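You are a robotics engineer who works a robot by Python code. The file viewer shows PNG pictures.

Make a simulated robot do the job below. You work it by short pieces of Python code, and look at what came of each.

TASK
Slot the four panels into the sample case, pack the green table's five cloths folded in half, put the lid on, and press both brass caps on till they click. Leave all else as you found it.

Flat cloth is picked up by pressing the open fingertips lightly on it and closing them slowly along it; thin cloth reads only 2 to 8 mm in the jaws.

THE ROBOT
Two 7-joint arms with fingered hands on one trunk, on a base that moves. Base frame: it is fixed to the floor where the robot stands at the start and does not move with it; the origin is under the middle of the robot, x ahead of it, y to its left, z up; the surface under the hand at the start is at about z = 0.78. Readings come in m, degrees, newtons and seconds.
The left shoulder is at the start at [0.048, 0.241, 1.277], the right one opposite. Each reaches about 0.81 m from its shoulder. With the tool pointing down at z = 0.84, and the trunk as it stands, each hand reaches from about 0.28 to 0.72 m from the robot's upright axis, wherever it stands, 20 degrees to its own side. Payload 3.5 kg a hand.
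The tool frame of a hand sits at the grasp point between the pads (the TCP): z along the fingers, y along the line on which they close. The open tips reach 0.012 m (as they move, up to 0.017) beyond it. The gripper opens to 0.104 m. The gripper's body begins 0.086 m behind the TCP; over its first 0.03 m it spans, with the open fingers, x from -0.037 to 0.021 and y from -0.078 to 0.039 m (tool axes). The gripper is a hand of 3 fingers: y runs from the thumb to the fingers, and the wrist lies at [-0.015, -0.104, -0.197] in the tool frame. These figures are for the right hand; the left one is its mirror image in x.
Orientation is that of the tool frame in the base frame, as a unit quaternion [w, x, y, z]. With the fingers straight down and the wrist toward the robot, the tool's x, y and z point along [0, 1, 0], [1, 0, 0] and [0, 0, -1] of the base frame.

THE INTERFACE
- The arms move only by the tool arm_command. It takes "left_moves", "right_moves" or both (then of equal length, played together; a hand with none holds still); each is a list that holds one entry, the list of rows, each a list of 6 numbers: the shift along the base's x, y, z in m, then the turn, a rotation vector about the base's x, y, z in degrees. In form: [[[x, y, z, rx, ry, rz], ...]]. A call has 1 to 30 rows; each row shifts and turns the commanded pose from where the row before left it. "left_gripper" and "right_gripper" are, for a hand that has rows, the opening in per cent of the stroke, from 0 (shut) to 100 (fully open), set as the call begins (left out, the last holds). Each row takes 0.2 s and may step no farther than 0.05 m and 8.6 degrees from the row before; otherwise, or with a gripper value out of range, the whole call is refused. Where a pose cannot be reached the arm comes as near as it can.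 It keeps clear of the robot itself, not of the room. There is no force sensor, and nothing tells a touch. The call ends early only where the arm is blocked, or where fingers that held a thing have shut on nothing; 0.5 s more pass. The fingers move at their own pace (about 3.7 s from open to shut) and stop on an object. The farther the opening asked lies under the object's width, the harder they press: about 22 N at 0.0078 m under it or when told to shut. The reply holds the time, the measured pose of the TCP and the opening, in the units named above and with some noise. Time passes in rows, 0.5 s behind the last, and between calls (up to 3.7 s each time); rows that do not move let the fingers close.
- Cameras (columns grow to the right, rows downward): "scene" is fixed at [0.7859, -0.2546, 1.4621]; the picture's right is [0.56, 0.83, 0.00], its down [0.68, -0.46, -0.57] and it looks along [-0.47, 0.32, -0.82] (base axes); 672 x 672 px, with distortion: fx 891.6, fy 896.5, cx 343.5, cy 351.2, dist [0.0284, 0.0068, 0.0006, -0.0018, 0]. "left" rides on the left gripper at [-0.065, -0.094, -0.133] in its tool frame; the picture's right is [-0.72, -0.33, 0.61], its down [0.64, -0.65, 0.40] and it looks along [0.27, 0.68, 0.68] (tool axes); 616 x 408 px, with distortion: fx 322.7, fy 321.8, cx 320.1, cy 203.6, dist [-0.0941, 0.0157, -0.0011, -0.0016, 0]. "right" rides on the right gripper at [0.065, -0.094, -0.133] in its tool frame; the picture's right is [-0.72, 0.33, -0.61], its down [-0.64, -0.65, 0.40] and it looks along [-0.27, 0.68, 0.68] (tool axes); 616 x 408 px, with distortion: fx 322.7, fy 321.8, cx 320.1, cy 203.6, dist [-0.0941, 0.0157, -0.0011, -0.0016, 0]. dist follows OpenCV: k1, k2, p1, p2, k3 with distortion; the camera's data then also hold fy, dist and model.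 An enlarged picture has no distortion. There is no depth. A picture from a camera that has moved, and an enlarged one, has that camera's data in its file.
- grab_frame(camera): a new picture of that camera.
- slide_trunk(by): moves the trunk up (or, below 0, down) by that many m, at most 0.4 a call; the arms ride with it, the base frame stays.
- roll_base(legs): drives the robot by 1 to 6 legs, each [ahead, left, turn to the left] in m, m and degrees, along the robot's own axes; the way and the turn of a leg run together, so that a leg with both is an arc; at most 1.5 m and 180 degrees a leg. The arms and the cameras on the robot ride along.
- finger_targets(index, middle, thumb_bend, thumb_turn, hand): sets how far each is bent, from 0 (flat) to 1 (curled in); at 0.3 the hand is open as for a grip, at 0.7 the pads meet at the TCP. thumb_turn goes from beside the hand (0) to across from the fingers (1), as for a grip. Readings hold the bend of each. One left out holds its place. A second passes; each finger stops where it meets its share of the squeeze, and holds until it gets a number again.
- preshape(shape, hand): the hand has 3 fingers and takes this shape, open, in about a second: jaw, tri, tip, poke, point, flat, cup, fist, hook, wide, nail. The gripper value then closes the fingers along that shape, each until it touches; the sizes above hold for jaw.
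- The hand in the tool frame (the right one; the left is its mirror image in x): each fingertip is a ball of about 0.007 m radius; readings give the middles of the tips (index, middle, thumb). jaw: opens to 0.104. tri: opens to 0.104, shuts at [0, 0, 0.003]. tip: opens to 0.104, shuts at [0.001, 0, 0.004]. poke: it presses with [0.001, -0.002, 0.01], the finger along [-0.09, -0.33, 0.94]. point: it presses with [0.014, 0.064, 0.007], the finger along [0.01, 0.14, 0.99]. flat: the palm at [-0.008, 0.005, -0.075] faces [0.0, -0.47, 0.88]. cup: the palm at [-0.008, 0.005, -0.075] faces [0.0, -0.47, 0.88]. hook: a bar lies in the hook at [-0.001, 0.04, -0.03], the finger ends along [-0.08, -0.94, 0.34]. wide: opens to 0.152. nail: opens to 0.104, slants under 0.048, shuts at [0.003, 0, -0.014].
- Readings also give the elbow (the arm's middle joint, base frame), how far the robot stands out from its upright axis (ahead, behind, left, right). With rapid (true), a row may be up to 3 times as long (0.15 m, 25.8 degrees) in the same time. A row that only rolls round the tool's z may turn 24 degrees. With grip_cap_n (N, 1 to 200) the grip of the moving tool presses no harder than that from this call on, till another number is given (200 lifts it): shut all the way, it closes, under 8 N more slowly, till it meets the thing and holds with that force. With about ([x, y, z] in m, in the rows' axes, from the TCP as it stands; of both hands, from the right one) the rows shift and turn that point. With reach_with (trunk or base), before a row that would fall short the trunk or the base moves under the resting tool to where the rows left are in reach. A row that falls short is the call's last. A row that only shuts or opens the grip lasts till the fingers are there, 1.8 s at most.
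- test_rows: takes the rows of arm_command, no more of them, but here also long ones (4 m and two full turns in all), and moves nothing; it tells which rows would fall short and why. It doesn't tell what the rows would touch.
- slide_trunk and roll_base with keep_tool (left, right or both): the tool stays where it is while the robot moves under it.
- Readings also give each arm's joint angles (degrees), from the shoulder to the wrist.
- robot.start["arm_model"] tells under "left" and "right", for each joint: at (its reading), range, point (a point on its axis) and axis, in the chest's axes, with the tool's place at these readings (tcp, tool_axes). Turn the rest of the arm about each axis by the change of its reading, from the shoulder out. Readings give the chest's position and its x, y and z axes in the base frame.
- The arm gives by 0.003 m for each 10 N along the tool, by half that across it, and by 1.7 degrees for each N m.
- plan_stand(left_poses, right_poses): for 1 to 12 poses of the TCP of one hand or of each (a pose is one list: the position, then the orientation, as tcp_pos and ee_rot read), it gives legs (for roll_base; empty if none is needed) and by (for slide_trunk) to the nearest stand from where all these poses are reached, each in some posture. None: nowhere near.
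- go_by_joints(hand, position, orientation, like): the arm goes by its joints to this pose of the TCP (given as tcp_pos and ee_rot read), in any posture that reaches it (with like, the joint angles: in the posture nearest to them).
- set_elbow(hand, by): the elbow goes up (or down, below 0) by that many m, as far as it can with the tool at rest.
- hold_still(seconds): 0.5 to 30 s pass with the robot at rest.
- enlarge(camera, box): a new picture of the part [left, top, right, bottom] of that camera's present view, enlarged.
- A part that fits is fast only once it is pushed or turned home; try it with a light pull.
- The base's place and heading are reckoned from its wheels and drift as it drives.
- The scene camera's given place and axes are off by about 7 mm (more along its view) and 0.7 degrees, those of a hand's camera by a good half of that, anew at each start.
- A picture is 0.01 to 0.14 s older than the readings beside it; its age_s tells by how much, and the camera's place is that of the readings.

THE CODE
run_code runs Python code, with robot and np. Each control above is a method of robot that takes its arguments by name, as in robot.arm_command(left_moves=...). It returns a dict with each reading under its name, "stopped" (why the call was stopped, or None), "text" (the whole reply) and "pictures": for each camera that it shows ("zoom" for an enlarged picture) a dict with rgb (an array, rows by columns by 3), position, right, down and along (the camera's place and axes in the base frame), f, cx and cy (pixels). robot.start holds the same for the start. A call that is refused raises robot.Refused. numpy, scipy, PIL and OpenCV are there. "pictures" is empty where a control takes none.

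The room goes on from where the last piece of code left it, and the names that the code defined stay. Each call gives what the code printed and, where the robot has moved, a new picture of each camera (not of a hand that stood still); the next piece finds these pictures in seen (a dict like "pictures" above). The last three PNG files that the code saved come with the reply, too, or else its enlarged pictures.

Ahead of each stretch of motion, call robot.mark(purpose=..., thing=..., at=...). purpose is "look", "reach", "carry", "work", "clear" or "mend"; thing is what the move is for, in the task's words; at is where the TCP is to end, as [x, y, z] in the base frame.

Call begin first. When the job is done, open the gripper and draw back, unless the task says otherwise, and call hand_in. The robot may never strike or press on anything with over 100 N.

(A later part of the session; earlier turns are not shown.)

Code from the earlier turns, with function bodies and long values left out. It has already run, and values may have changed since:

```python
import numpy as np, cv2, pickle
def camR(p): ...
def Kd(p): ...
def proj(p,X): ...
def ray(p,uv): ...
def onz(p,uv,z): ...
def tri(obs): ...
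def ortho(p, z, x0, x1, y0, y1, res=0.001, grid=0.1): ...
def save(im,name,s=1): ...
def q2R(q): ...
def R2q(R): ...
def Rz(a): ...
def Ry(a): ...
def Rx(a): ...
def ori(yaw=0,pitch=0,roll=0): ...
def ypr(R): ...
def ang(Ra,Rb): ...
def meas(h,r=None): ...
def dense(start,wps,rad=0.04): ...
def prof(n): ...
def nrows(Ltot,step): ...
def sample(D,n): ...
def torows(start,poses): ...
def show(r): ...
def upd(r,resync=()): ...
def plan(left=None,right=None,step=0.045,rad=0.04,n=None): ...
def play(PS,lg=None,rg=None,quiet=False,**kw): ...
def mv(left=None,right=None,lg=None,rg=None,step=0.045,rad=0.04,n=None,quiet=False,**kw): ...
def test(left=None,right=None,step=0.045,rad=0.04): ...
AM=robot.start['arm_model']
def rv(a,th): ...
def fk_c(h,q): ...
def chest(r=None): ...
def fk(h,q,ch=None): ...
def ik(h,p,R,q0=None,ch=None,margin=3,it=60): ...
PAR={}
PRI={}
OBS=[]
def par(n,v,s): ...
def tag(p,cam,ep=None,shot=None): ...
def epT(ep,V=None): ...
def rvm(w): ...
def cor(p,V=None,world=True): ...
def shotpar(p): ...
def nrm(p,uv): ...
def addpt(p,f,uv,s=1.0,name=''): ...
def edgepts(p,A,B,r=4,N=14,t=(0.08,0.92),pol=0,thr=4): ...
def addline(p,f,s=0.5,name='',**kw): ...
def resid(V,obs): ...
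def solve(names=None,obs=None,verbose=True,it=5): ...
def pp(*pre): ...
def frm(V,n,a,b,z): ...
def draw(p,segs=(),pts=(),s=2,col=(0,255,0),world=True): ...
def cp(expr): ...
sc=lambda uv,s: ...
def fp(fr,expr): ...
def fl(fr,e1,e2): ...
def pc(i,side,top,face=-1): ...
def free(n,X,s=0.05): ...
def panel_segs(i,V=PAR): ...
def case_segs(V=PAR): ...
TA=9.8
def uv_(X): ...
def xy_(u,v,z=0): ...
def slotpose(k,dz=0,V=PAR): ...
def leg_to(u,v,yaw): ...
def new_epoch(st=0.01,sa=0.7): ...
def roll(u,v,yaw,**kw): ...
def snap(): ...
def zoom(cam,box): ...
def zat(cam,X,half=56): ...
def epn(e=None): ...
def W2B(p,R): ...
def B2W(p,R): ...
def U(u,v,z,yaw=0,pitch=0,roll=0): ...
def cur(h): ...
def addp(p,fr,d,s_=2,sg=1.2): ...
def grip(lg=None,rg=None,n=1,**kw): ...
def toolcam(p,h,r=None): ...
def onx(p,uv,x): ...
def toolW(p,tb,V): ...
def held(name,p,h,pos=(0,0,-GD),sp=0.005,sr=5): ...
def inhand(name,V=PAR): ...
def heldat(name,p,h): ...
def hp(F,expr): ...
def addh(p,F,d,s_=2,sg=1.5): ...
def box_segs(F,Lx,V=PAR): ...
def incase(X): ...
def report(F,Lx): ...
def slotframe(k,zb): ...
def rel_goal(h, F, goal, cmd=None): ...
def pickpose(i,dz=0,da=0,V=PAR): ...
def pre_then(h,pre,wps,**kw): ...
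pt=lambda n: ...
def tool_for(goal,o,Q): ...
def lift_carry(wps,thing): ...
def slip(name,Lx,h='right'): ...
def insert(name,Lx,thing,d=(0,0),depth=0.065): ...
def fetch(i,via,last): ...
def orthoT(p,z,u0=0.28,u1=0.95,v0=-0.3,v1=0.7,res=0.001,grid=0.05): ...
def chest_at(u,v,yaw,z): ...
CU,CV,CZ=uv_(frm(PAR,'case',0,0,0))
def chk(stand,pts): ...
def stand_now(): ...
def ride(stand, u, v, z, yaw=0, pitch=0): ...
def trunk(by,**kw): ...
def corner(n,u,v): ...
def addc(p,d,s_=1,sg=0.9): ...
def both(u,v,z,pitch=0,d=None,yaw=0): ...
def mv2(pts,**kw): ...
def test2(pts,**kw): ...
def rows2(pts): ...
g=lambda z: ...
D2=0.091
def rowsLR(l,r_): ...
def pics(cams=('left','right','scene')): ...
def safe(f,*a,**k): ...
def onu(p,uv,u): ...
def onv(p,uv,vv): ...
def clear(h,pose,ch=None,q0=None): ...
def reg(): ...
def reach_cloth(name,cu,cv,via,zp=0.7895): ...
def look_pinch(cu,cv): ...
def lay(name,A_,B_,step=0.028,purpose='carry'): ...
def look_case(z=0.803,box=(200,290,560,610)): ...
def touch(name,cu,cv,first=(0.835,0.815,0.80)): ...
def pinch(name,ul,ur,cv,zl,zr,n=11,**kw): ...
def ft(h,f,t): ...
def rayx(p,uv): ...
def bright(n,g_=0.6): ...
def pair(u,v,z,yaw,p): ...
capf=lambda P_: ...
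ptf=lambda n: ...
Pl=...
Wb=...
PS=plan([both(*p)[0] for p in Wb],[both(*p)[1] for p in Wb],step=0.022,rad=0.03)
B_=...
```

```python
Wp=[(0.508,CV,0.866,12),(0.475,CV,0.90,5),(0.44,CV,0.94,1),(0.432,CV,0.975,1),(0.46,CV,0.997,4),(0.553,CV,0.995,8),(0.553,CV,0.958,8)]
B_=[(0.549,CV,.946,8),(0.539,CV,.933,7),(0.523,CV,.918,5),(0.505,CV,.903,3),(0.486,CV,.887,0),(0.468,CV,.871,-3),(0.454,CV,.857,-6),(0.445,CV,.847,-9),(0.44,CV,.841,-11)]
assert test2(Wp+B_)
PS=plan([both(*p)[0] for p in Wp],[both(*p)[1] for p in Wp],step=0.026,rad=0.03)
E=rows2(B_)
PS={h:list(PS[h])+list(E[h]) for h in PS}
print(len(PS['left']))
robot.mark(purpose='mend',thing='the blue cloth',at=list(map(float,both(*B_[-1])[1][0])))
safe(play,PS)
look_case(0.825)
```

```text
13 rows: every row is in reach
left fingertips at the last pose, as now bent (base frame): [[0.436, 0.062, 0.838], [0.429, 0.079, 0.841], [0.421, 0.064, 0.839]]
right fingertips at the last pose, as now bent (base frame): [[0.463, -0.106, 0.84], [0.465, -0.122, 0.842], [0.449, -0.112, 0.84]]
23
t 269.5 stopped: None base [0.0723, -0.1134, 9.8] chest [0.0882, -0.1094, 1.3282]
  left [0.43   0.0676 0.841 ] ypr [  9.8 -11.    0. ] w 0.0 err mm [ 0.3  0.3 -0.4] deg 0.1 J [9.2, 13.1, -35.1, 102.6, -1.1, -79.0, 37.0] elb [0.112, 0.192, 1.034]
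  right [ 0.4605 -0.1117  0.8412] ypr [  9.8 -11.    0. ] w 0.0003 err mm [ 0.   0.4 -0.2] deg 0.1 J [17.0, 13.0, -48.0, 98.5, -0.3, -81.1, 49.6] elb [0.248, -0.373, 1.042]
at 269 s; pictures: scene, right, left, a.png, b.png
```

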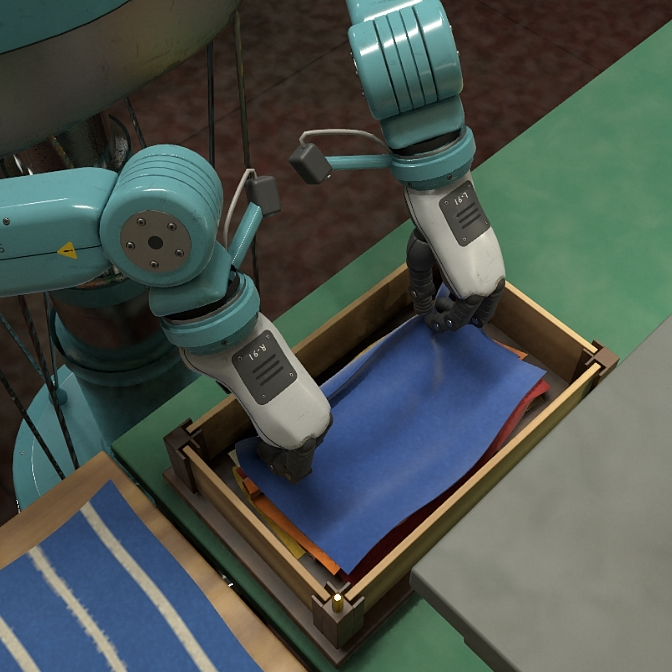

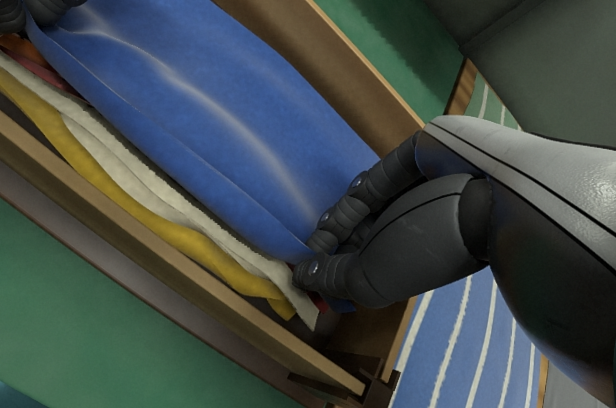

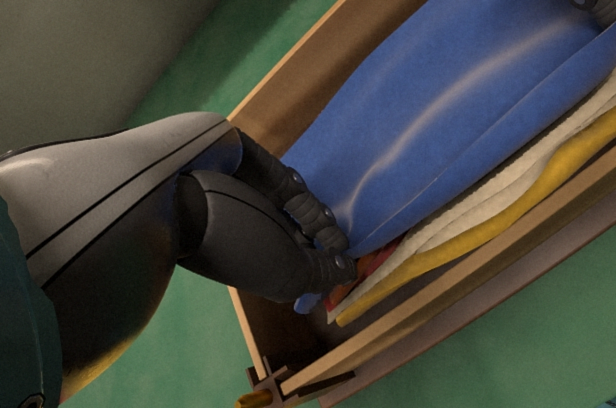

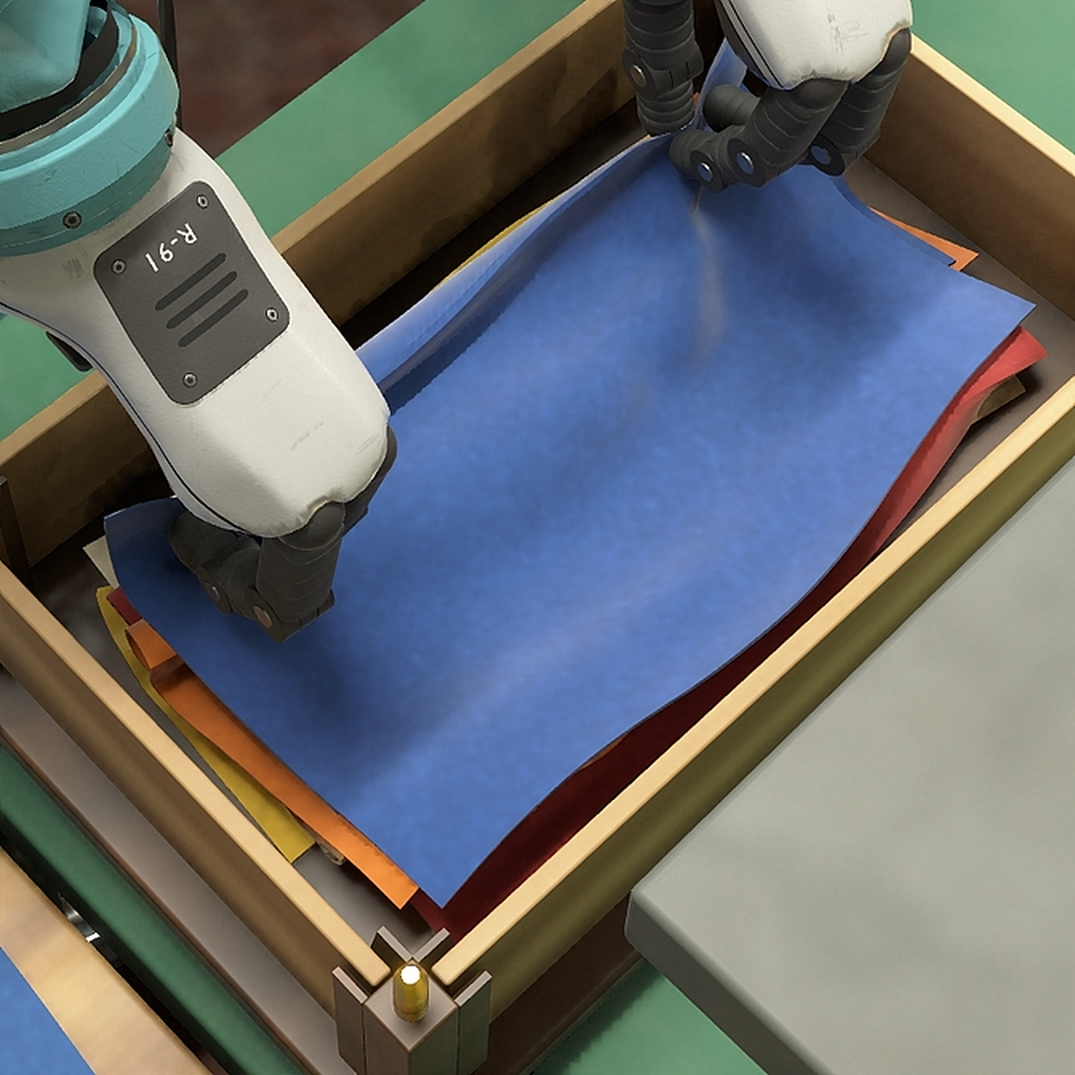

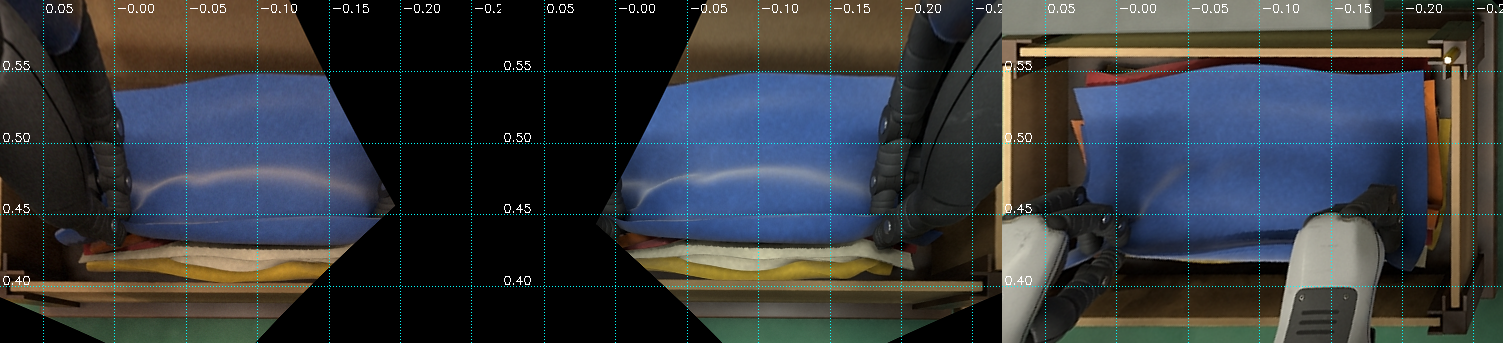

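```python
print({h:np.round(AM[h]['range'] if isinstance(AM[h],dict) and 'range' in AM[h] else 0).tolist() for h in ['left','right']})
def ck(stand,h,poses):
    ch=chest_at(*stand); q=np.array((20,25,-25,100,0,-70,30),float); out=[]
    for (u,v,z,yaw,p) in poses:
        res=ik(h,xy_(u,v,z),ori(yaw+TA,p,0),q0=q,ch=ch)
        out.append(res)
        q=res[0]
    return out
o=ck((0.138,0.42,0,1.428),'right',[(0.777,0.305,1.13,0,0)])
print(o)
```

```text
{'left': [[-66.0, 170.0], [-23.0, 147.0], [-147.0, 147.0], [2.0, 144.0], [-164.0, 164.0], [-115.0, 115.0], [-172.0, 172.0]], 'right': [[-66.0, 170.0], [-23.0, 147.0], [-147.0, 147.0], [2.0, 144.0], [-164.0, 164.0], [-115.0, 115.0], [-172.0, 172.0]]}
[(array([ 55.58  ,   2.8455, -31.9468,  59.1353,  12.0569, -73.1407,  26.588 ]), np.float64(9.668700803196737e-06), np.float64(0.00044865519321171324), array([[0.1167, 0.2703, 1.4277],
       [0.1281, 0.2043, 1.4277],
       [0.2015, 0.2124, 1.3753],
       [0.3845, 0.2488, 1.2725],
       [0.4671, 0.2926, 1.2735],
       [0.6134, 0.4001, 1.3272],
       [0.6459, 0.4058, 1.2832]]))]
at 269 s; pictures: none, as the robot has not moved
```

```python
def ck(stand,h,poses,pr=True):
    ch=chest_at(*stand); q=np.array((20,25,-25,100,0,-70,30),float); out=[]
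    rg=np.array(AM[h]['range'])
    for (u,v,z,yaw,p) in poses:
        q,e,er,_=ik(h,xy_(u,v,z),ori(yaw+TA,p,0),q0=q,ch=ch)
        m=np.minimum(q-rg[:,0],rg[:,1]-q)
        out.append('%.0fmm/%.0fd el%.0f m%.0f(j%d)'%(e*1000,er,q[3],m.min(),m.argmin()+1))
    if pr: print(stand,h,out)
for cz in (1.428,1.48):
    st=(0.138,0.42,0,cz)
    ck(st,'right',[(0.777,0.305,1.13,0,0),(0.777,0.305,1.13,0,6),(0.777,0.305,1.17,0,6),(0.70,0.305,1.19,0,6),(0.60,0.305,1.17,0,6),(0.52,0.305,1.16,0,6)])
    ck(st,'left',[(0.81,0.56,1.11,0,0),(0.81,0.56,1.11,0,10),(0.81,0.56,1.11,0,20),(0.81,0.56,1.16,0,15),(0.6,0.56,1.16,0,15)])
    st=(0.05,0.0,0,cz)
    ck(st,'right',[(0.52,-0.094,1.16,0,6),(0.4824,-0.094,1.0,0,6),(0.4824,-0.094,0.885,0,6),(0.572,-0.244,0.87,0,10)])
    ck(st,'left',[(0.392,0.056,0.93,0,10),(0.392,0.056,0.87,0,10),(0.392,0.056,0.87,0,20)])
    st=(0.057,-0.12,0,cz)
    ck(st,'right',[(0.48,-0.185,1.075,0,12),(0.5,-0.2,1.17,0,6),(0.5,-0.2,1.17,0,0)])
    ck(st,'left',[(0.48,0,1.075,0,12),(0.5,0.02,1.17,0,6),(0.5,0.02,1.17,0,0)])
```

```text
(0.138, 0.42, 0, 1.428) right ['0mm/0d el59 m26(j2)', '0mm/0d el67 m29(j2)', '0mm/0d el70 m30(j2)', '0mm/0d el96 m25(j6)', '0mm/0d el120 m19(j6)', '0mm/0d el136 m8(j4)']
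(0.138, 0.42, 0, 1.428) left ['0mm/0d el40 m24(j2)', '0mm/0d el57 m29(j2)', '0mm/0d el66 m32(j2)', '0mm/0d el67 m32(j2)', '0mm/0d el126 m18(j4)']
(0.05, 0.0, 0, 1.428) right ['0mm/0d el116 m16(j6)', '0mm/0d el106 m37(j2)', '0mm/0d el82 m34(j2)', '0mm/0d el62 m45(j2)']
(0.05, 0.0, 0, 1.428) left ['0mm/0d el103 m32(j2)', '0mm/0d el89 m31(j2)', '0mm/0d el85 m31(j2)']
(0.057, -0.12, 0, 1.428) right ['0mm/0d el117 m27(j4)', '0mm/0d el121 m13(j6)', '0mm/0d el117 m8(j6)']
(0.057, -0.12, 0, 1.428) left ['0mm/0d el122 m22(j4)', '0mm/0d el126 m18(j4)', '0mm/0d el122 m22(j4)']
(0.138, 0.42, 0, 1.48) right ['0mm/0d el52 m25(j2)', '0mm/0d el60 m28(j2)', '0mm/0d el65 m29(j2)', '0mm/0d el93 m32(j6)', '0mm/0d el116 m23(j6)', '0mm/0d el131 m13(j4)']
(0.138, 0.42, 0, 1.48) left ['0mm/0d el26 m21(j2)', '0mm/0d el47 m27(j2)', '0mm/0d el56 m30(j2)', '0mm/0d el61 m32(j2)', '0mm/0d el120 m24(j4)']
(0.05, 0.0, 0, 1.48) right ['0mm/0d el112 m25(j6)', '0mm/0d el96 m35(j2)', '0mm/0d el67 m30(j2)', '0mm/0d el39 m37(j2)']
(0.05, 0.0, 0, 1.48) left ['0mm/0d el91 m30(j2)', '0mm/0d el73 m27(j2)', '0mm/0d el68 m27(j2)']
(0.057, -0.12, 0, 1.48) right ['0mm/0d el109 m32(j2)', '0mm/0d el117 m21(j6)', '0mm/0d el114 m16(j6)']
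(0.057, -0.12, 0, 1.48) left ['0mm/0d el114 m30(j4)', '0mm/0d el122 m22(j4)', '0mm/0d el119 m17(j6)']
at 269 s; pictures: none, as the robot has not moved
```

```python
tr=[(0.440,0.842,-11),(0.4405,0.844,-11),(0.441,0.848,-10),(0.443,0.856,-8),(0.447,0.870,-6),(0.453,0.89,-3),(0.461,0.918,0),(0.470,0.952,3),(0.479,0.988,6),(0.487,1.02,8),(0.494,1.048,9),(0.499,1.066,10),(0.50,1.072,10)]
sp=lambda z: float(np.clip((z-0.89)/(1.066-0.89),0,1))
L=[(u,CV+D2+0.023*sp(z),z,0,p) for (u,z,p) in tr]
R=[(u,CV-D2-0.05*sp(z),z,0,p) for (u,z,p) in tr]
r_=test([U(*p) for p in L],[U(*p) for p in R])
if 'every row' in r_['text']:
    robot.mark(purpose='clear',thing='the blue cloth',at=list(map(float,U(*R[-1])[0])))
    safe(play,rowsLR(L,R),42,56)
    look_case(0.83)
```

```text
8 rows: every row is in reach
left fingertips at the last pose, as now bent (base frame): [[0.492, 0.095, 1.071], [0.485, 0.111, 1.072], [0.478, 0.097, 1.067]]
right fingertips at the last pose, as now bent (base frame): [[0.531, -0.145, 1.072], [0.532, -0.161, 1.073], [0.518, -0.151, 1.066]]
t 272.6 stopped: None base [0.0723, -0.1134, 9.8] chest [0.0884, -0.1093, 1.3283]
  left [0.4852 0.1008 1.0723] ypr [ 9.6 10.1  0.1] w 0.0431 err mm [ 0.2  0.7 -0.1] deg 0.2 J [23.8, 15.0, -29.8, 130.7, -0.9, -100.7, 32.4] elb [0.181, 0.2169, 1.06]
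  right [ 0.5281 -0.1507  1.072 ] ypr [ 9.9 10.1  0.1] w 0.058 err mm [ 0.1  0.6 -0.4] deg 0.3 J [29.9, 19.2, -39.1, 129.6, 1.2, -102.1, 43.3] elb [0.314, -0.397, 1.078]
at 273 s; pictures: scene, right, left, a.png, b.png
```

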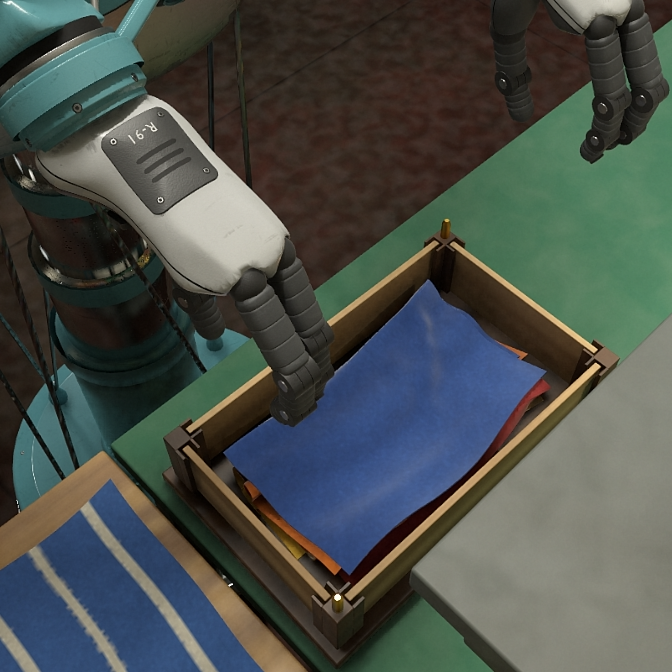

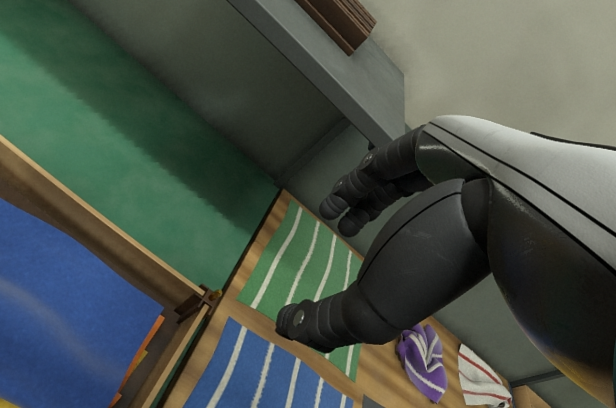

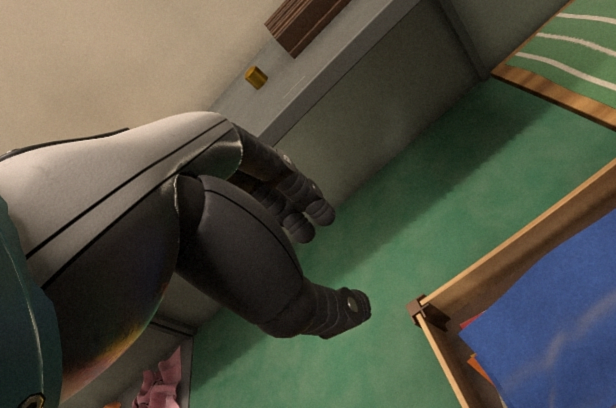

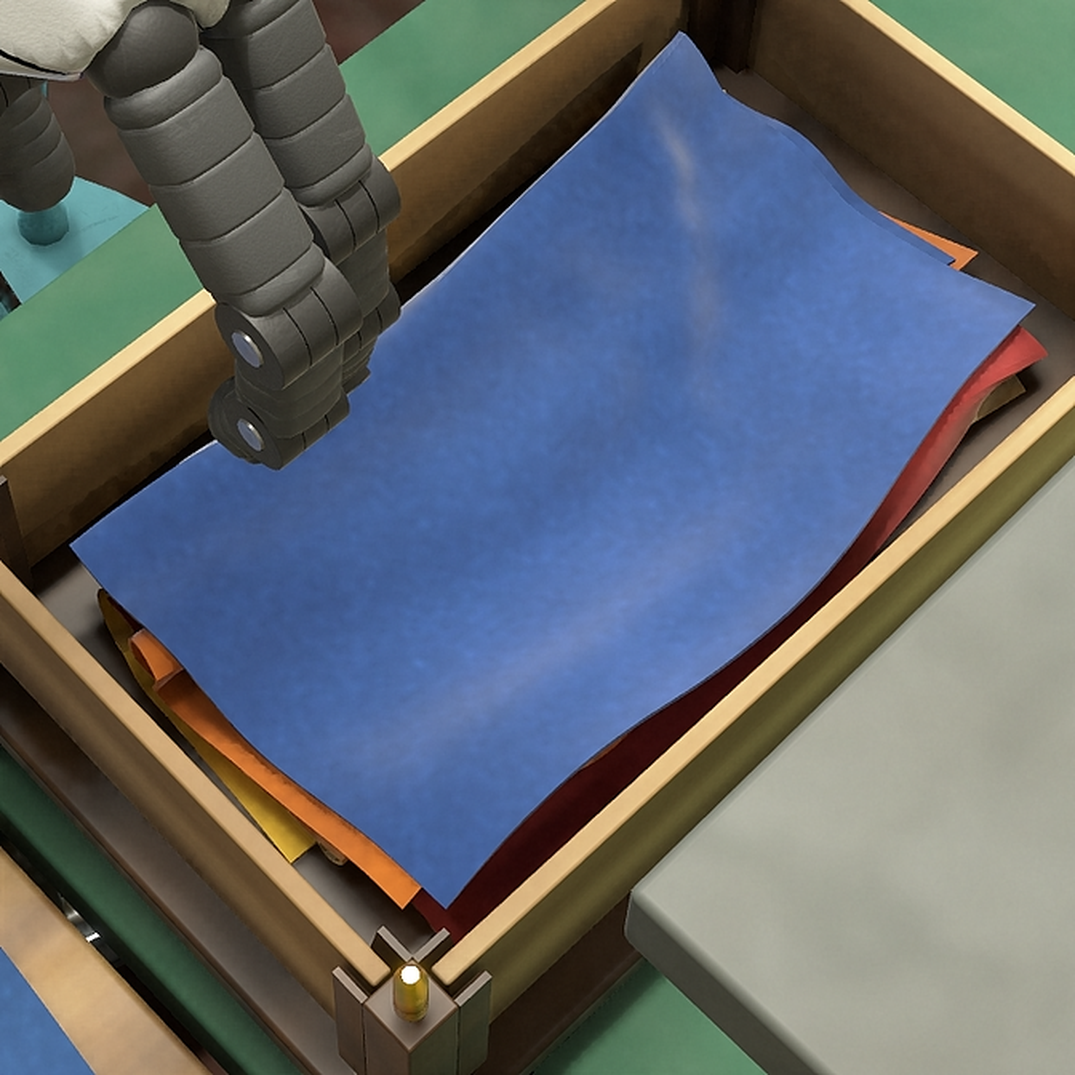

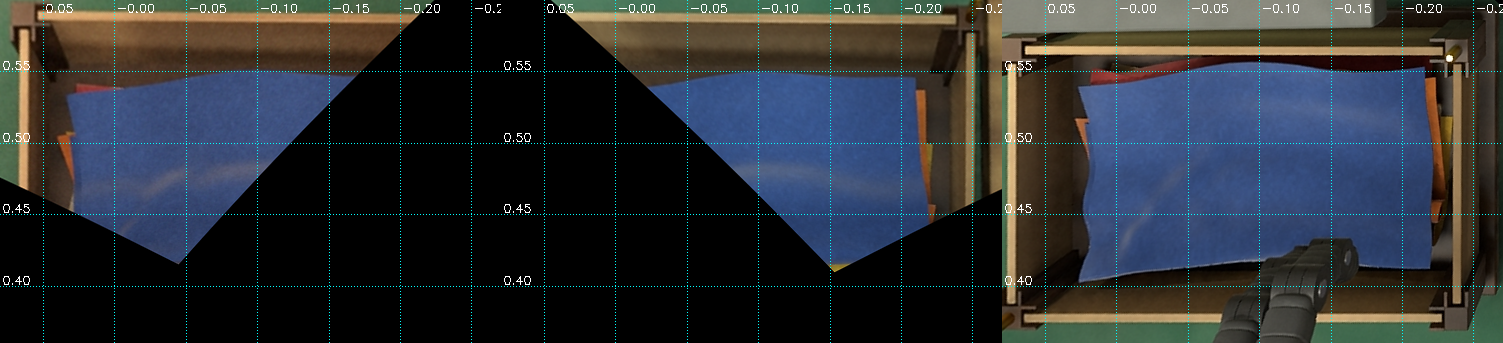

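```python
P10=snap()
robot.mark(purpose='reach',thing='the lid',at=list(map(float,U(0.777,0.305,1.13,0,6)[0])))
trunk(0.10)
roll(0.135,0.42,0)
print(cur('left'),cur('right'))
```

```text
t 274.3 stopped: None base [0.0723, -0.1134, 9.8] chest [0.0768, -0.1113, 1.4282]
  left [0.4853 0.1007 1.1713] ypr [ 9.6 10.   0.2] w 0.0431 err mm [0. 0. 0.] deg 0.0 J [18.9, 6.4, -23.3, 128.1, -5.8, -98.7, 22.1] elb [0.166, 0.171, 1.15]
  right [ 0.5284 -0.1516  1.1712] ypr [ 9.8 10.   0. ] w 0.058 err mm [0. 0. 0.] deg 0.0 J [21.4, 7.8, -28.9, 127.0, -6.5, -100.0, 28.3] elb [0.269, -0.349, 1.155]
leg [ 0.078  0.541 -0.082]
t 277.8 stopped: None base [0.0522, 0.4315, 9.5] chest [0.0593, 0.4334, 1.4283]
  left [0.4694 0.6424 1.1721] ypr [ 9.3 10.1  0.2] w 0.0431 err mm [0. 0. 0.] deg 0.0 J [19.0, 6.4, -23.3, 128.1, -5.9, -98.9, 22.1] elb [0.151, 0.715, 1.15]
  right [0.5107 0.3902 1.172 ] ypr [ 9.4 10.1  0.1] w 0.058 err mm [0. 0. 0.] deg 0.0 J [21.4, 7.8, -29.0, 127.0, -6.5, -100.0, 28.4] elb [0.251, 0.194, 1.155]
[]
base uv [0.1249 0.4163 0.    ] -0.3000000000000007 [0.5, 0.24, 0.33, 0.34]
(array([0.5762, 0.5573, 1.1717]), array([-0.4476, 10.107 ,  0.1579])) (array([0.5743, 0.3018, 1.1716]), array([-0.2842, 10.1061,  0.1434]))
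at 278 s; pictures: scene, right, left
```

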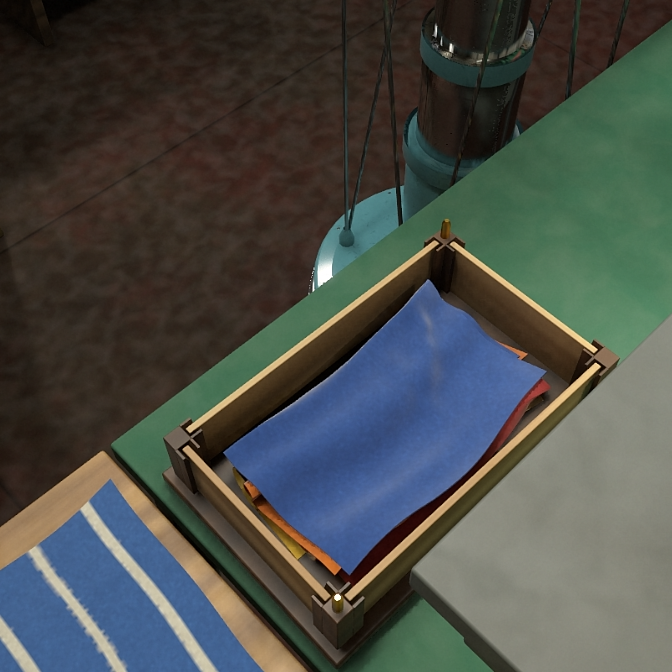

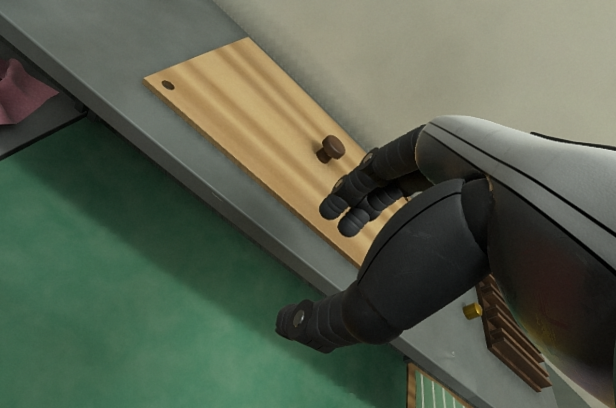

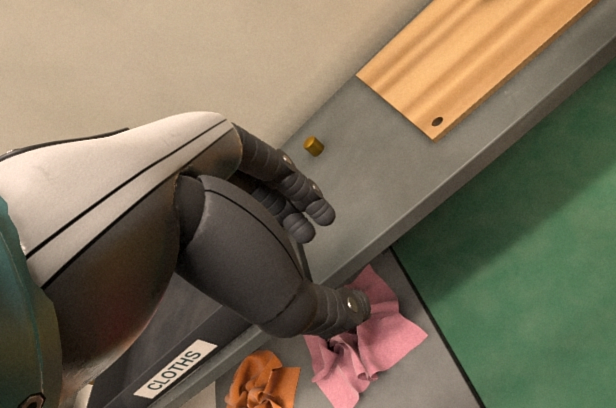

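```python
P11=snap()
zk=zoom('right',(280,115,382,183)); zh=zoom('right',(130,20,280,120)); zc1=zoom('right',(421,278,523,346))
save(zk['rgb'],'a.png',1.5); save(zh['rgb'],'b.png',1.5); save(zc1['rgb'],'c.png',1.5)
```

```text
at 278 s; pictures: a.png, b.png, c.png
```

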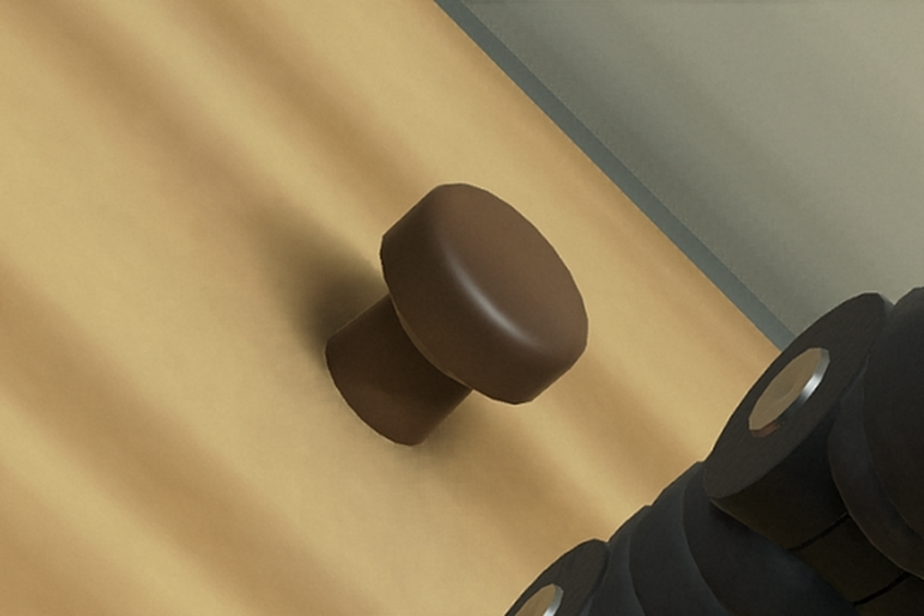

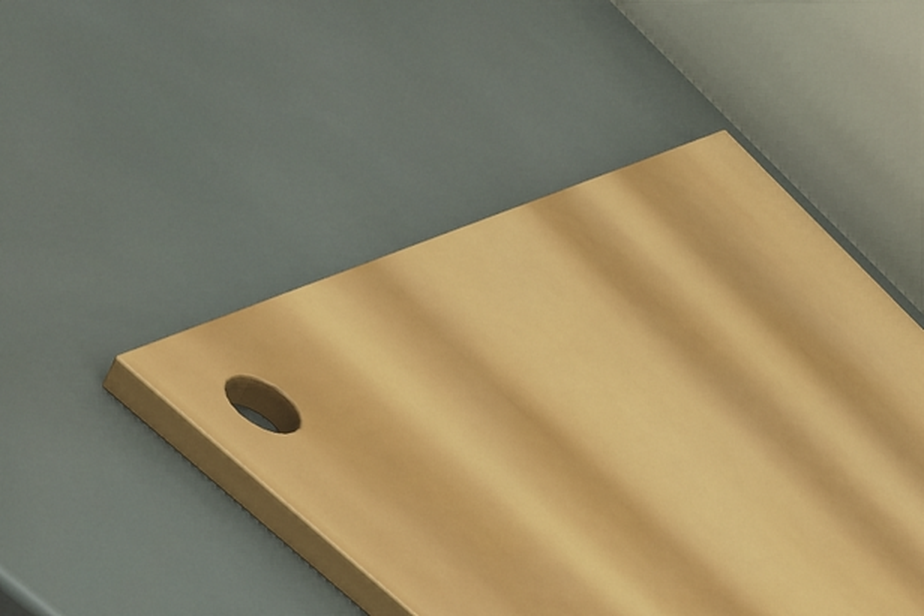

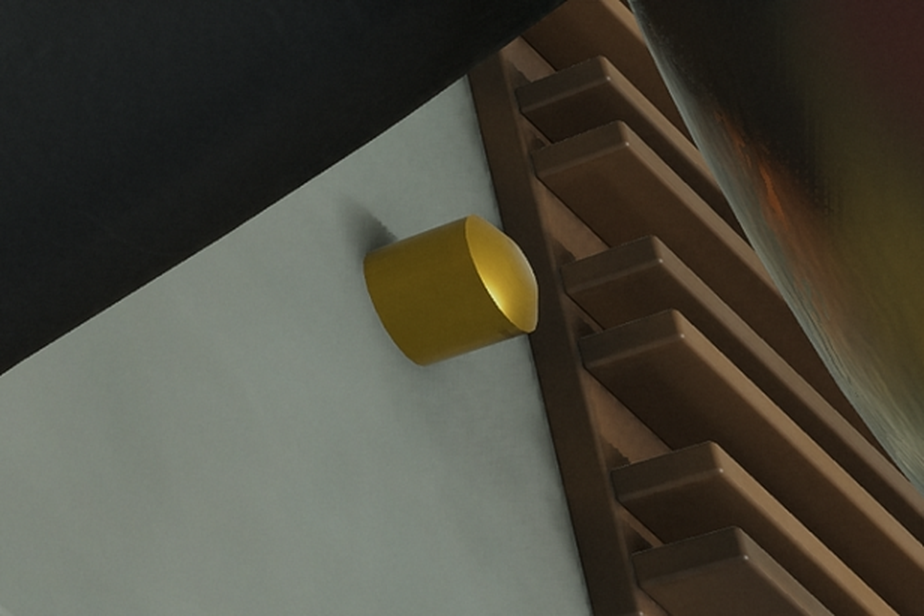

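```python
zc2=zoom('left',(263,112,365,180)); zl=zoom('left',(340,55,490,155)); zl2=zoom('left',(420,0,616,130))
save(zc2['rgb'],'a.png',1.5); save(zl['rgb'],'b.png',1.5); save(zl2['rgb'],'c.png',1.5)
```

```text
at 278 s; pictures: a.png, b.png, c.png
```

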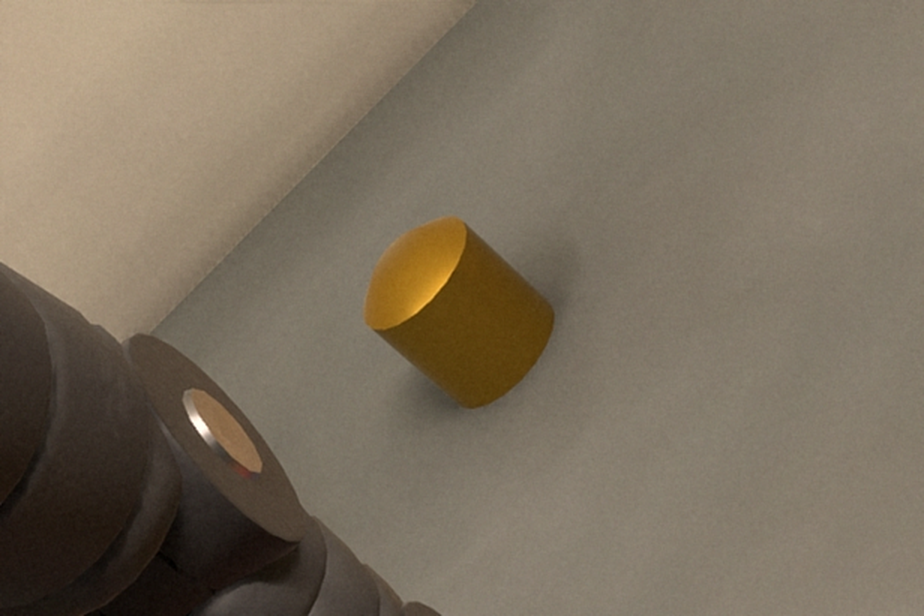

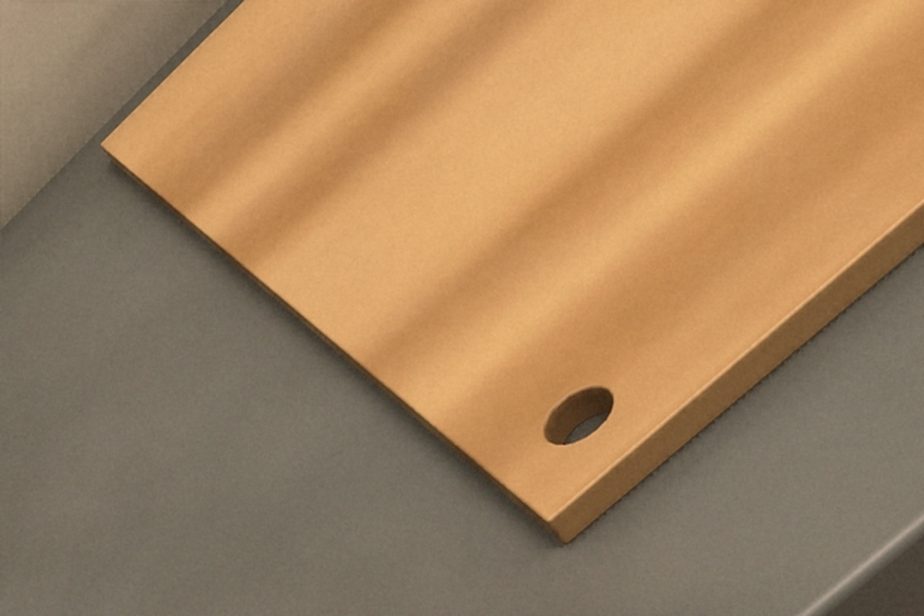

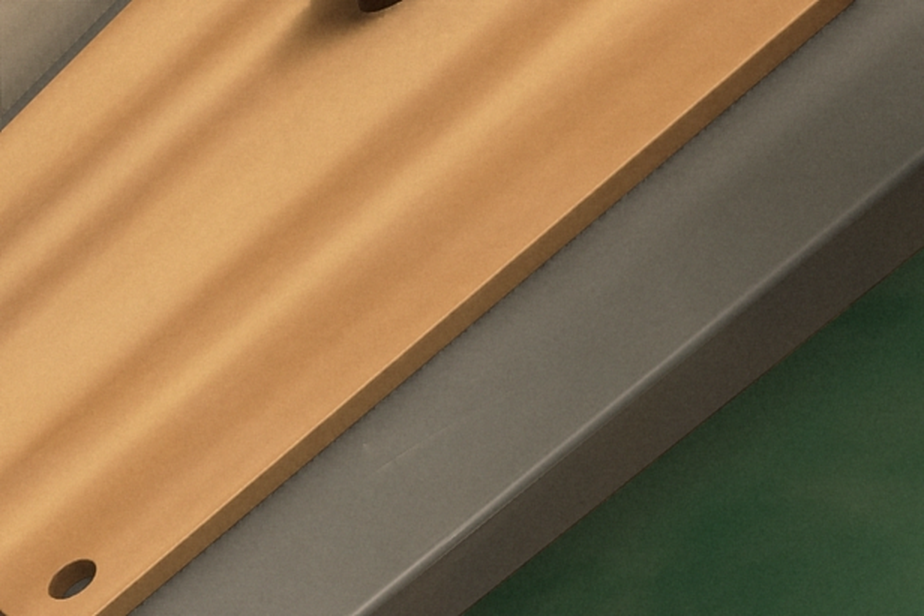

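```python
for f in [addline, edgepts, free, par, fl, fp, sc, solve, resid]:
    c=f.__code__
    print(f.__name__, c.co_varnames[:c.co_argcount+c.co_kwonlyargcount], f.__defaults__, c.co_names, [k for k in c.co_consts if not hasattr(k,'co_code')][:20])
print({k:round(PAR[k],4) for k in ['A','B','c','H','pin','Da','Db','lid_x','lid_y','lid_z','lid_a','case_z']})
print({k:PRI[k] for k in ['lid_x','lid_z','lid_a','Da','Db','e11_x','e11_a','e11_z']})
```

```text
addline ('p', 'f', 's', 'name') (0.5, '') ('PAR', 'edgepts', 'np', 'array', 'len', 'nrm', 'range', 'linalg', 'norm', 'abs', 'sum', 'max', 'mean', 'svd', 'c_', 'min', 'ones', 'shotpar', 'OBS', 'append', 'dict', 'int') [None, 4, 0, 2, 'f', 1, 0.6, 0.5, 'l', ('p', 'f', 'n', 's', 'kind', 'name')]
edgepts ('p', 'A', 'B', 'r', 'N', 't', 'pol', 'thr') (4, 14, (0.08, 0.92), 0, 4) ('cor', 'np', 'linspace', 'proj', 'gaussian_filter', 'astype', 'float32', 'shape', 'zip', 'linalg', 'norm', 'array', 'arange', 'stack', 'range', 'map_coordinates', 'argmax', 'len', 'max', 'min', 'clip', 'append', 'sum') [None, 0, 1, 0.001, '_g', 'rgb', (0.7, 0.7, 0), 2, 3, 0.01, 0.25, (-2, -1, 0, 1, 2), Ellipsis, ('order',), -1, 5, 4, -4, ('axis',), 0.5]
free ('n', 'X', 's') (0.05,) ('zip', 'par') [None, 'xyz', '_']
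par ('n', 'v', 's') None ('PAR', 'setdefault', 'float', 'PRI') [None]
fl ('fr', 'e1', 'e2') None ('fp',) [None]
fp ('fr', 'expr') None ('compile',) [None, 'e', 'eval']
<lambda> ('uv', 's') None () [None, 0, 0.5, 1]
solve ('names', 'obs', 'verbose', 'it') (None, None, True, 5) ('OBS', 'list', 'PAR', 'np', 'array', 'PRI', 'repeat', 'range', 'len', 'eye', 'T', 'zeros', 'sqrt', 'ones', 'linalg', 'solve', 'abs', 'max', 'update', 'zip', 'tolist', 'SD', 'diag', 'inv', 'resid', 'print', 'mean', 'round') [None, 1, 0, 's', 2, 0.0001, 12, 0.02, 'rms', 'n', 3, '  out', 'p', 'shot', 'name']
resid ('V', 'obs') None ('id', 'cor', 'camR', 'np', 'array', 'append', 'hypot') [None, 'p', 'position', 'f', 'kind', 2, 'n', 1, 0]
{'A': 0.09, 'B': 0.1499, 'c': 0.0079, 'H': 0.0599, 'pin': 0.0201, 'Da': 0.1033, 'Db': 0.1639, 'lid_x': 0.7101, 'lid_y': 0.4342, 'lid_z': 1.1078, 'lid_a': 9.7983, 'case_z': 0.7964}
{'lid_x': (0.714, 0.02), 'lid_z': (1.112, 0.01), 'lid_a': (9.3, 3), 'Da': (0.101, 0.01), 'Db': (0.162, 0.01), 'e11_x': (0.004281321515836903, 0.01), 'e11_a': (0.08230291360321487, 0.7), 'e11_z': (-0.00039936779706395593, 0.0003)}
at 278 s; pictures: none, as the robot has not moved
```

```python
par('Dt',0.006,0.002)
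addp(zh,'lid',{'-Da,Db,0':(116.5,357),'-Da,Db,-Dt':(103,386),'Da,Db,0':(725,130),'-A,B,0':(263,404)},1.5,1.2)
addp(zl,'lid',{'-Da,Db,0':(549,522),'-Da,Db,-Dt':(567,544),'Da,Db,0':(100,147),'-A,B,0':(579,415)},1.5,1.2)
addp(zk,'lid',{'0,0,0':(373,395)},1.5,2.5)
addpt(zc1,ptf('cap1'),sc((515,270),1.5),5.0,'cap1')
shots=sorted(set(o_['p']['shot'] for o_ in OBS if o_['p'].get('ep')==11 and o_['p']['cam']!='scene'))
names=[s_+k+a for s_ in shots for k in ('_t','_r') for a in 'xyz']+['e11_'+k for k in 'xyza']+['lid_x','lid_y','lid_z','lid_a','Da','Db','Dt']
obs=[o_ for o_ in OBS if o_['p'].get('ep')==11 or o_['name'].startswith('lid')]
solve(names,obs)
print({k:round(PAR[k],4) for k in names if not k[1].isdigit() or k[0]=='e'})
print('lid',uv_(frm(PAR,'lid',0,0,0)), cur('left'),cur('right'))
from scipy.optimize import least_squares
def circ_pts(c,r,R=np.eye(3),n=72):
    t=np.linspace(0,2*np.pi,n,endpoint=False)
    return np.array(c)+(np.c_[r*np.cos(t),r*np.sin(t),0*t])@R.T
def dcurve(cam,X,uv):
    q=np.array([proj(cam,x) for x in X]); q2=np.roll(q,-1,0); d=q2-q
    out=[]
    for p_ in uv:
        t=np.clip(((p_-q)*d).sum(1)/(d*d).sum(1),0,1); e=p_-(q+t[:,None]*d); i=np.argmin((e*e).sum(1))
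        out.append(np.sign(e[i,0]*d[i,1]-e[i,1]*d[i,0])*np.linalg.norm(e[i]))
    return np.array(out)
S=lambda L_,s=1.5: np.array([sc(x,s) for x in L_])
zs_=PAR['lid_z']-PAR['Dt']
def fitcap(z_,bot,top,x0):
    cam=cor(z_)
    def f(x): return np.r_[dcurve(cam,circ_pts((x[0],x[1],zs_),x[2]),bot),dcurve(cam,circ_pts((x[0],x[1],zs_+x[3]),x[2]),top)]
    s=least_squares(f,[x0[0],x0[1],0.01,0.018],x_scale=0.001); return s.x,np.round(s.fun,1)
x0=onz(cor(zc2),sc((505,355),1.5),zs_)
c2,e=fitcap(zc2,S([(554,322),(545,350),(520,381),(490,403),(472,408)]),S([(467,228),(459,261),(435,294),(405,321),(380,330),(366,318)]),x0); print('cap2',c2,uv_([c2[0],c2[1],zs_]),e)
x0=onz(cor(zc1),sc((398,308),1.5),zs_)
c1,e=fitcap(zc1,S([(364,264),(369,294),(387,331),(408,357),(422,365)]),S([(468,218),(466,238),(478,277),(500,311),(524,331)]),x0); print('cap1',c1,uv_([c1[0],c1[1],zs_]),e)
cam=cor(zk); L0=frm(PAR,'lid',0,0,0)
def f(x): return np.r_[dcurve(cam,circ_pts((x[0],x[1],L0[2]),x[2]),S([(326,347),(331,375),(353,410),(383,435),(410,445)])),
   dcurve(cam,circ_pts((x[0],x[1],L0[2]+x[4]),x[3]),S([(381,250),(386,285),(410,335),(445,372),(490,397),(515,404)])),
   dcurve(cam,circ_pts((x[0],x[1],L0[2]+x[5]),x[3]-0.001),S([(450,184),(485,192),(525,217),(560,255),(582,298),(587,335)]))]
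s=least_squares(f,[L0[0],L0[1],0.008,0.015,0.018,0.028],x_scale=0.001); print('knob',s.x,L0,np.round(s.fun,1))
```

```text
rms 0.67 n 22
{'e11_x': 0.0017, 'e11_y': 0.0099, 'e11_z': -0.0004, 'e11_a': 0.3363, 'lid_x': 0.7102, 'lid_y': 0.4343, 'lid_z': 1.1076, 'lid_a': 9.8001, 'Da': 0.1036, 'Db': 0.1637, 'Dt': 0.0054}
lid [0.7737 0.3071 1.1076] (array([0.5721, 0.563 , 1.1717]), array([-0.1936, 10.107 ,  0.1579])) (array([0.5713, 0.3074, 1.1716]), array([-0.0302, 10.1061,  0.1434]))
cap2 [0.6952 0.6956 0.0094 0.0179] [0.8034 0.5672 1.1022] [ 0.4 -0.5  0.1  0.   0.  -0.4  0.2  0.8 -0.2 -0.6  0.4]
cap1 [0.7342 0.1447 0.0091 0.0177] [0.7481 0.0176 1.1022] [-0.1 -0.2  0.1  0.1 -0.  -0.   0.5 -0.5 -0.  -0. ]
knob [0.7103 0.4347 0.0089 0.0136 0.0155 0.0254] [0.7102 0.4343 1.1076] [ 0.1 -0.  -0.2  0.2 -0.1  1.3  0.7 -1.6 -1.1  1.3  0.1 -1.4  1.4 -0.1 -0.7  0.1 -0.2]
at 278 s; pictures: none, as the robot has not moved
```

```python
kn=uv_(frm(PAR,'lid',0,0,0)); cp2=uv_([c2[0],c2[1],zs_])
Rw=[(0.70,kn[1]+0.002,1.172,0,4),(kn[0]-0.001,kn[1]+0.0022,1.155,0,1.5)]
Lw=[(0.72,cp2[1]-0.002,1.168,0,5),(cp2[0]-0.001,cp2[1]-0.0022,1.140,0,2)]
r_=test([U(*p) for p in Lw]+[U(cp2[0]-0.001,cp2[1]-0.0022,1.116,0,2)],[U(*p) for p in Rw]+[U(kn[0]-0.001,kn[1]+0.0022,1.129,0,1.5)])
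ck((stand_now()[0],stand_now()[1],0,1.428),'left',Lw+[(cp2[0]-0.001,cp2[1]-0.0022,1.116,0,2)])
if 'every row' in r_['text']:
    robot.mark(purpose='reach',thing='the lid and a brass cap',at=list(map(float,U(kn[0],kn[1],1.129,0,1.5)[0])))
    safe(mv,[U(*p) for p in Lw],[U(*p) for p in Rw],step=0.035)
```

```text
8 rows: every row is in reach
left fingertips at the last pose, as now bent (base frame): [[0.726, 0.68, 1.114], [0.723, 0.697, 1.114], [0.667, 0.677, 1.113]]
right fingertips at the last pose, as now bent (base frame): [[0.744, 0.437, 1.127], [0.746, 0.42, 1.127], [0.673, 0.419, 1.126]]
(np.float64(0.1258606776242905), np.float64(0.42352147036386006), 0, 1.428) left ['0mm/0d el86 m31(j6)', '0mm/0d el46 m26(j2)', '0mm/0d el43 m26(j2)']
t 280.1 stopped: None base [0.0521, 0.4318, 9.5] chest [0.0593, 0.433, 1.4283]
  left [0.6964 0.6828 1.1405] ypr [ 9.7  1.9 -0.1] w 0.0431 err mm [0.1 0.5 0.1] deg 0.2 J [62.5, 4.5, -35.9, 47.7, 18.3, -65.1, 24.7] elb [0.31, 0.727, 1.304]
  right [0.7088 0.4247 1.1559] ypr [ 9.5  1.5 -0.2] w 0.058 err mm [-0.3 -0.5  0.5] deg 0.2 J [58.5, 6.0, -37.2, 62.1, 16.5, -74.8, 30.0] elb [0.385, 0.23, 1.285]
at 280 s; pictures: scene, right, left
```

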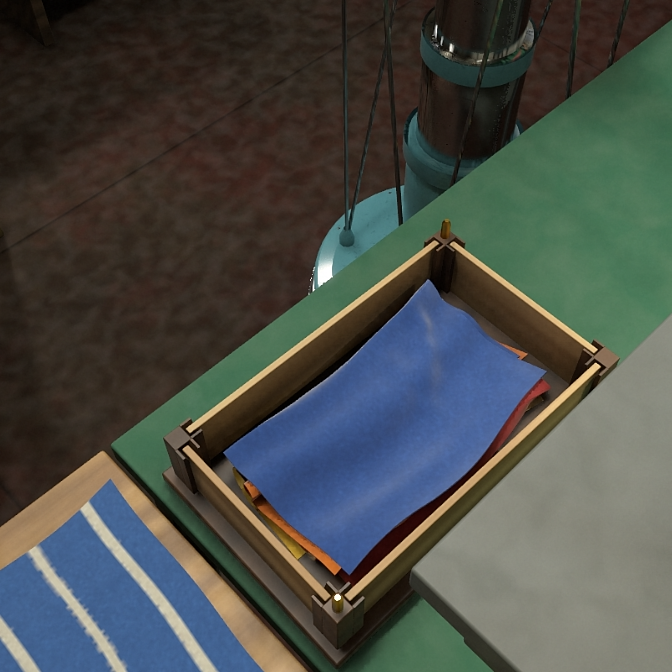

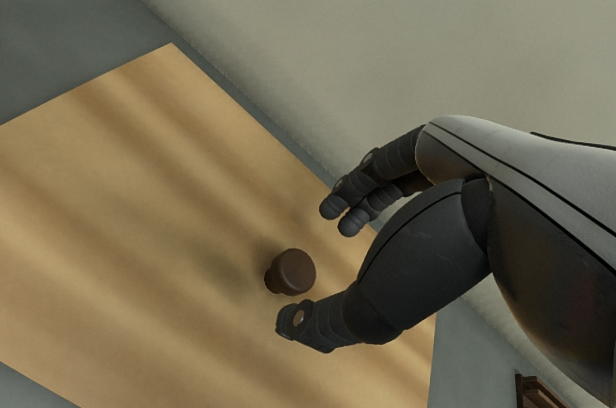

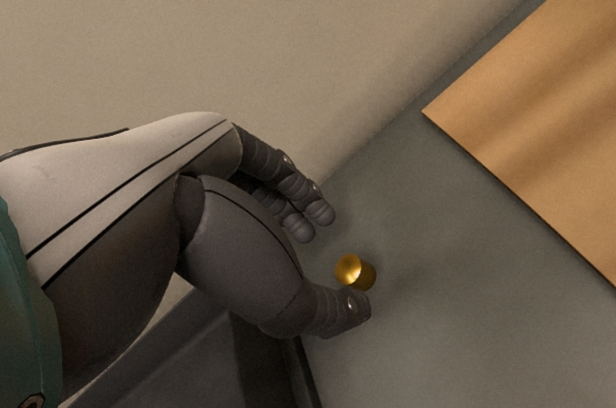

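```python
P11b=snap()
def circ_segs(c,r,R=np.eye(3),n=24):
    X=circ_pts(c,r,R,n); return [(X[i],X[(i+1)%n]) for i in range(n)]
zk2=zoom('right',(240,238,342,306)); zc2b=zoom('left',(304,238,406,306))
L0=frm(PAR,'lid',0,0,0)
save(draw(zk2,circ_segs(L0,0.0089)+circ_segs(L0+[0,0,0.0155],0.0136)+circ_segs(L0+[0,0,0.0254],0.0126),(),1.5),'a.png')
save(draw(zc2b,circ_segs((c2[0],c2[1],zs_),c2[2])+circ_segs((c2[0],c2[1],zs_+c2[3]),c2[2]),(),1.5),'b.png')
```

```text
at 280 s; pictures: a.png, b.png
```

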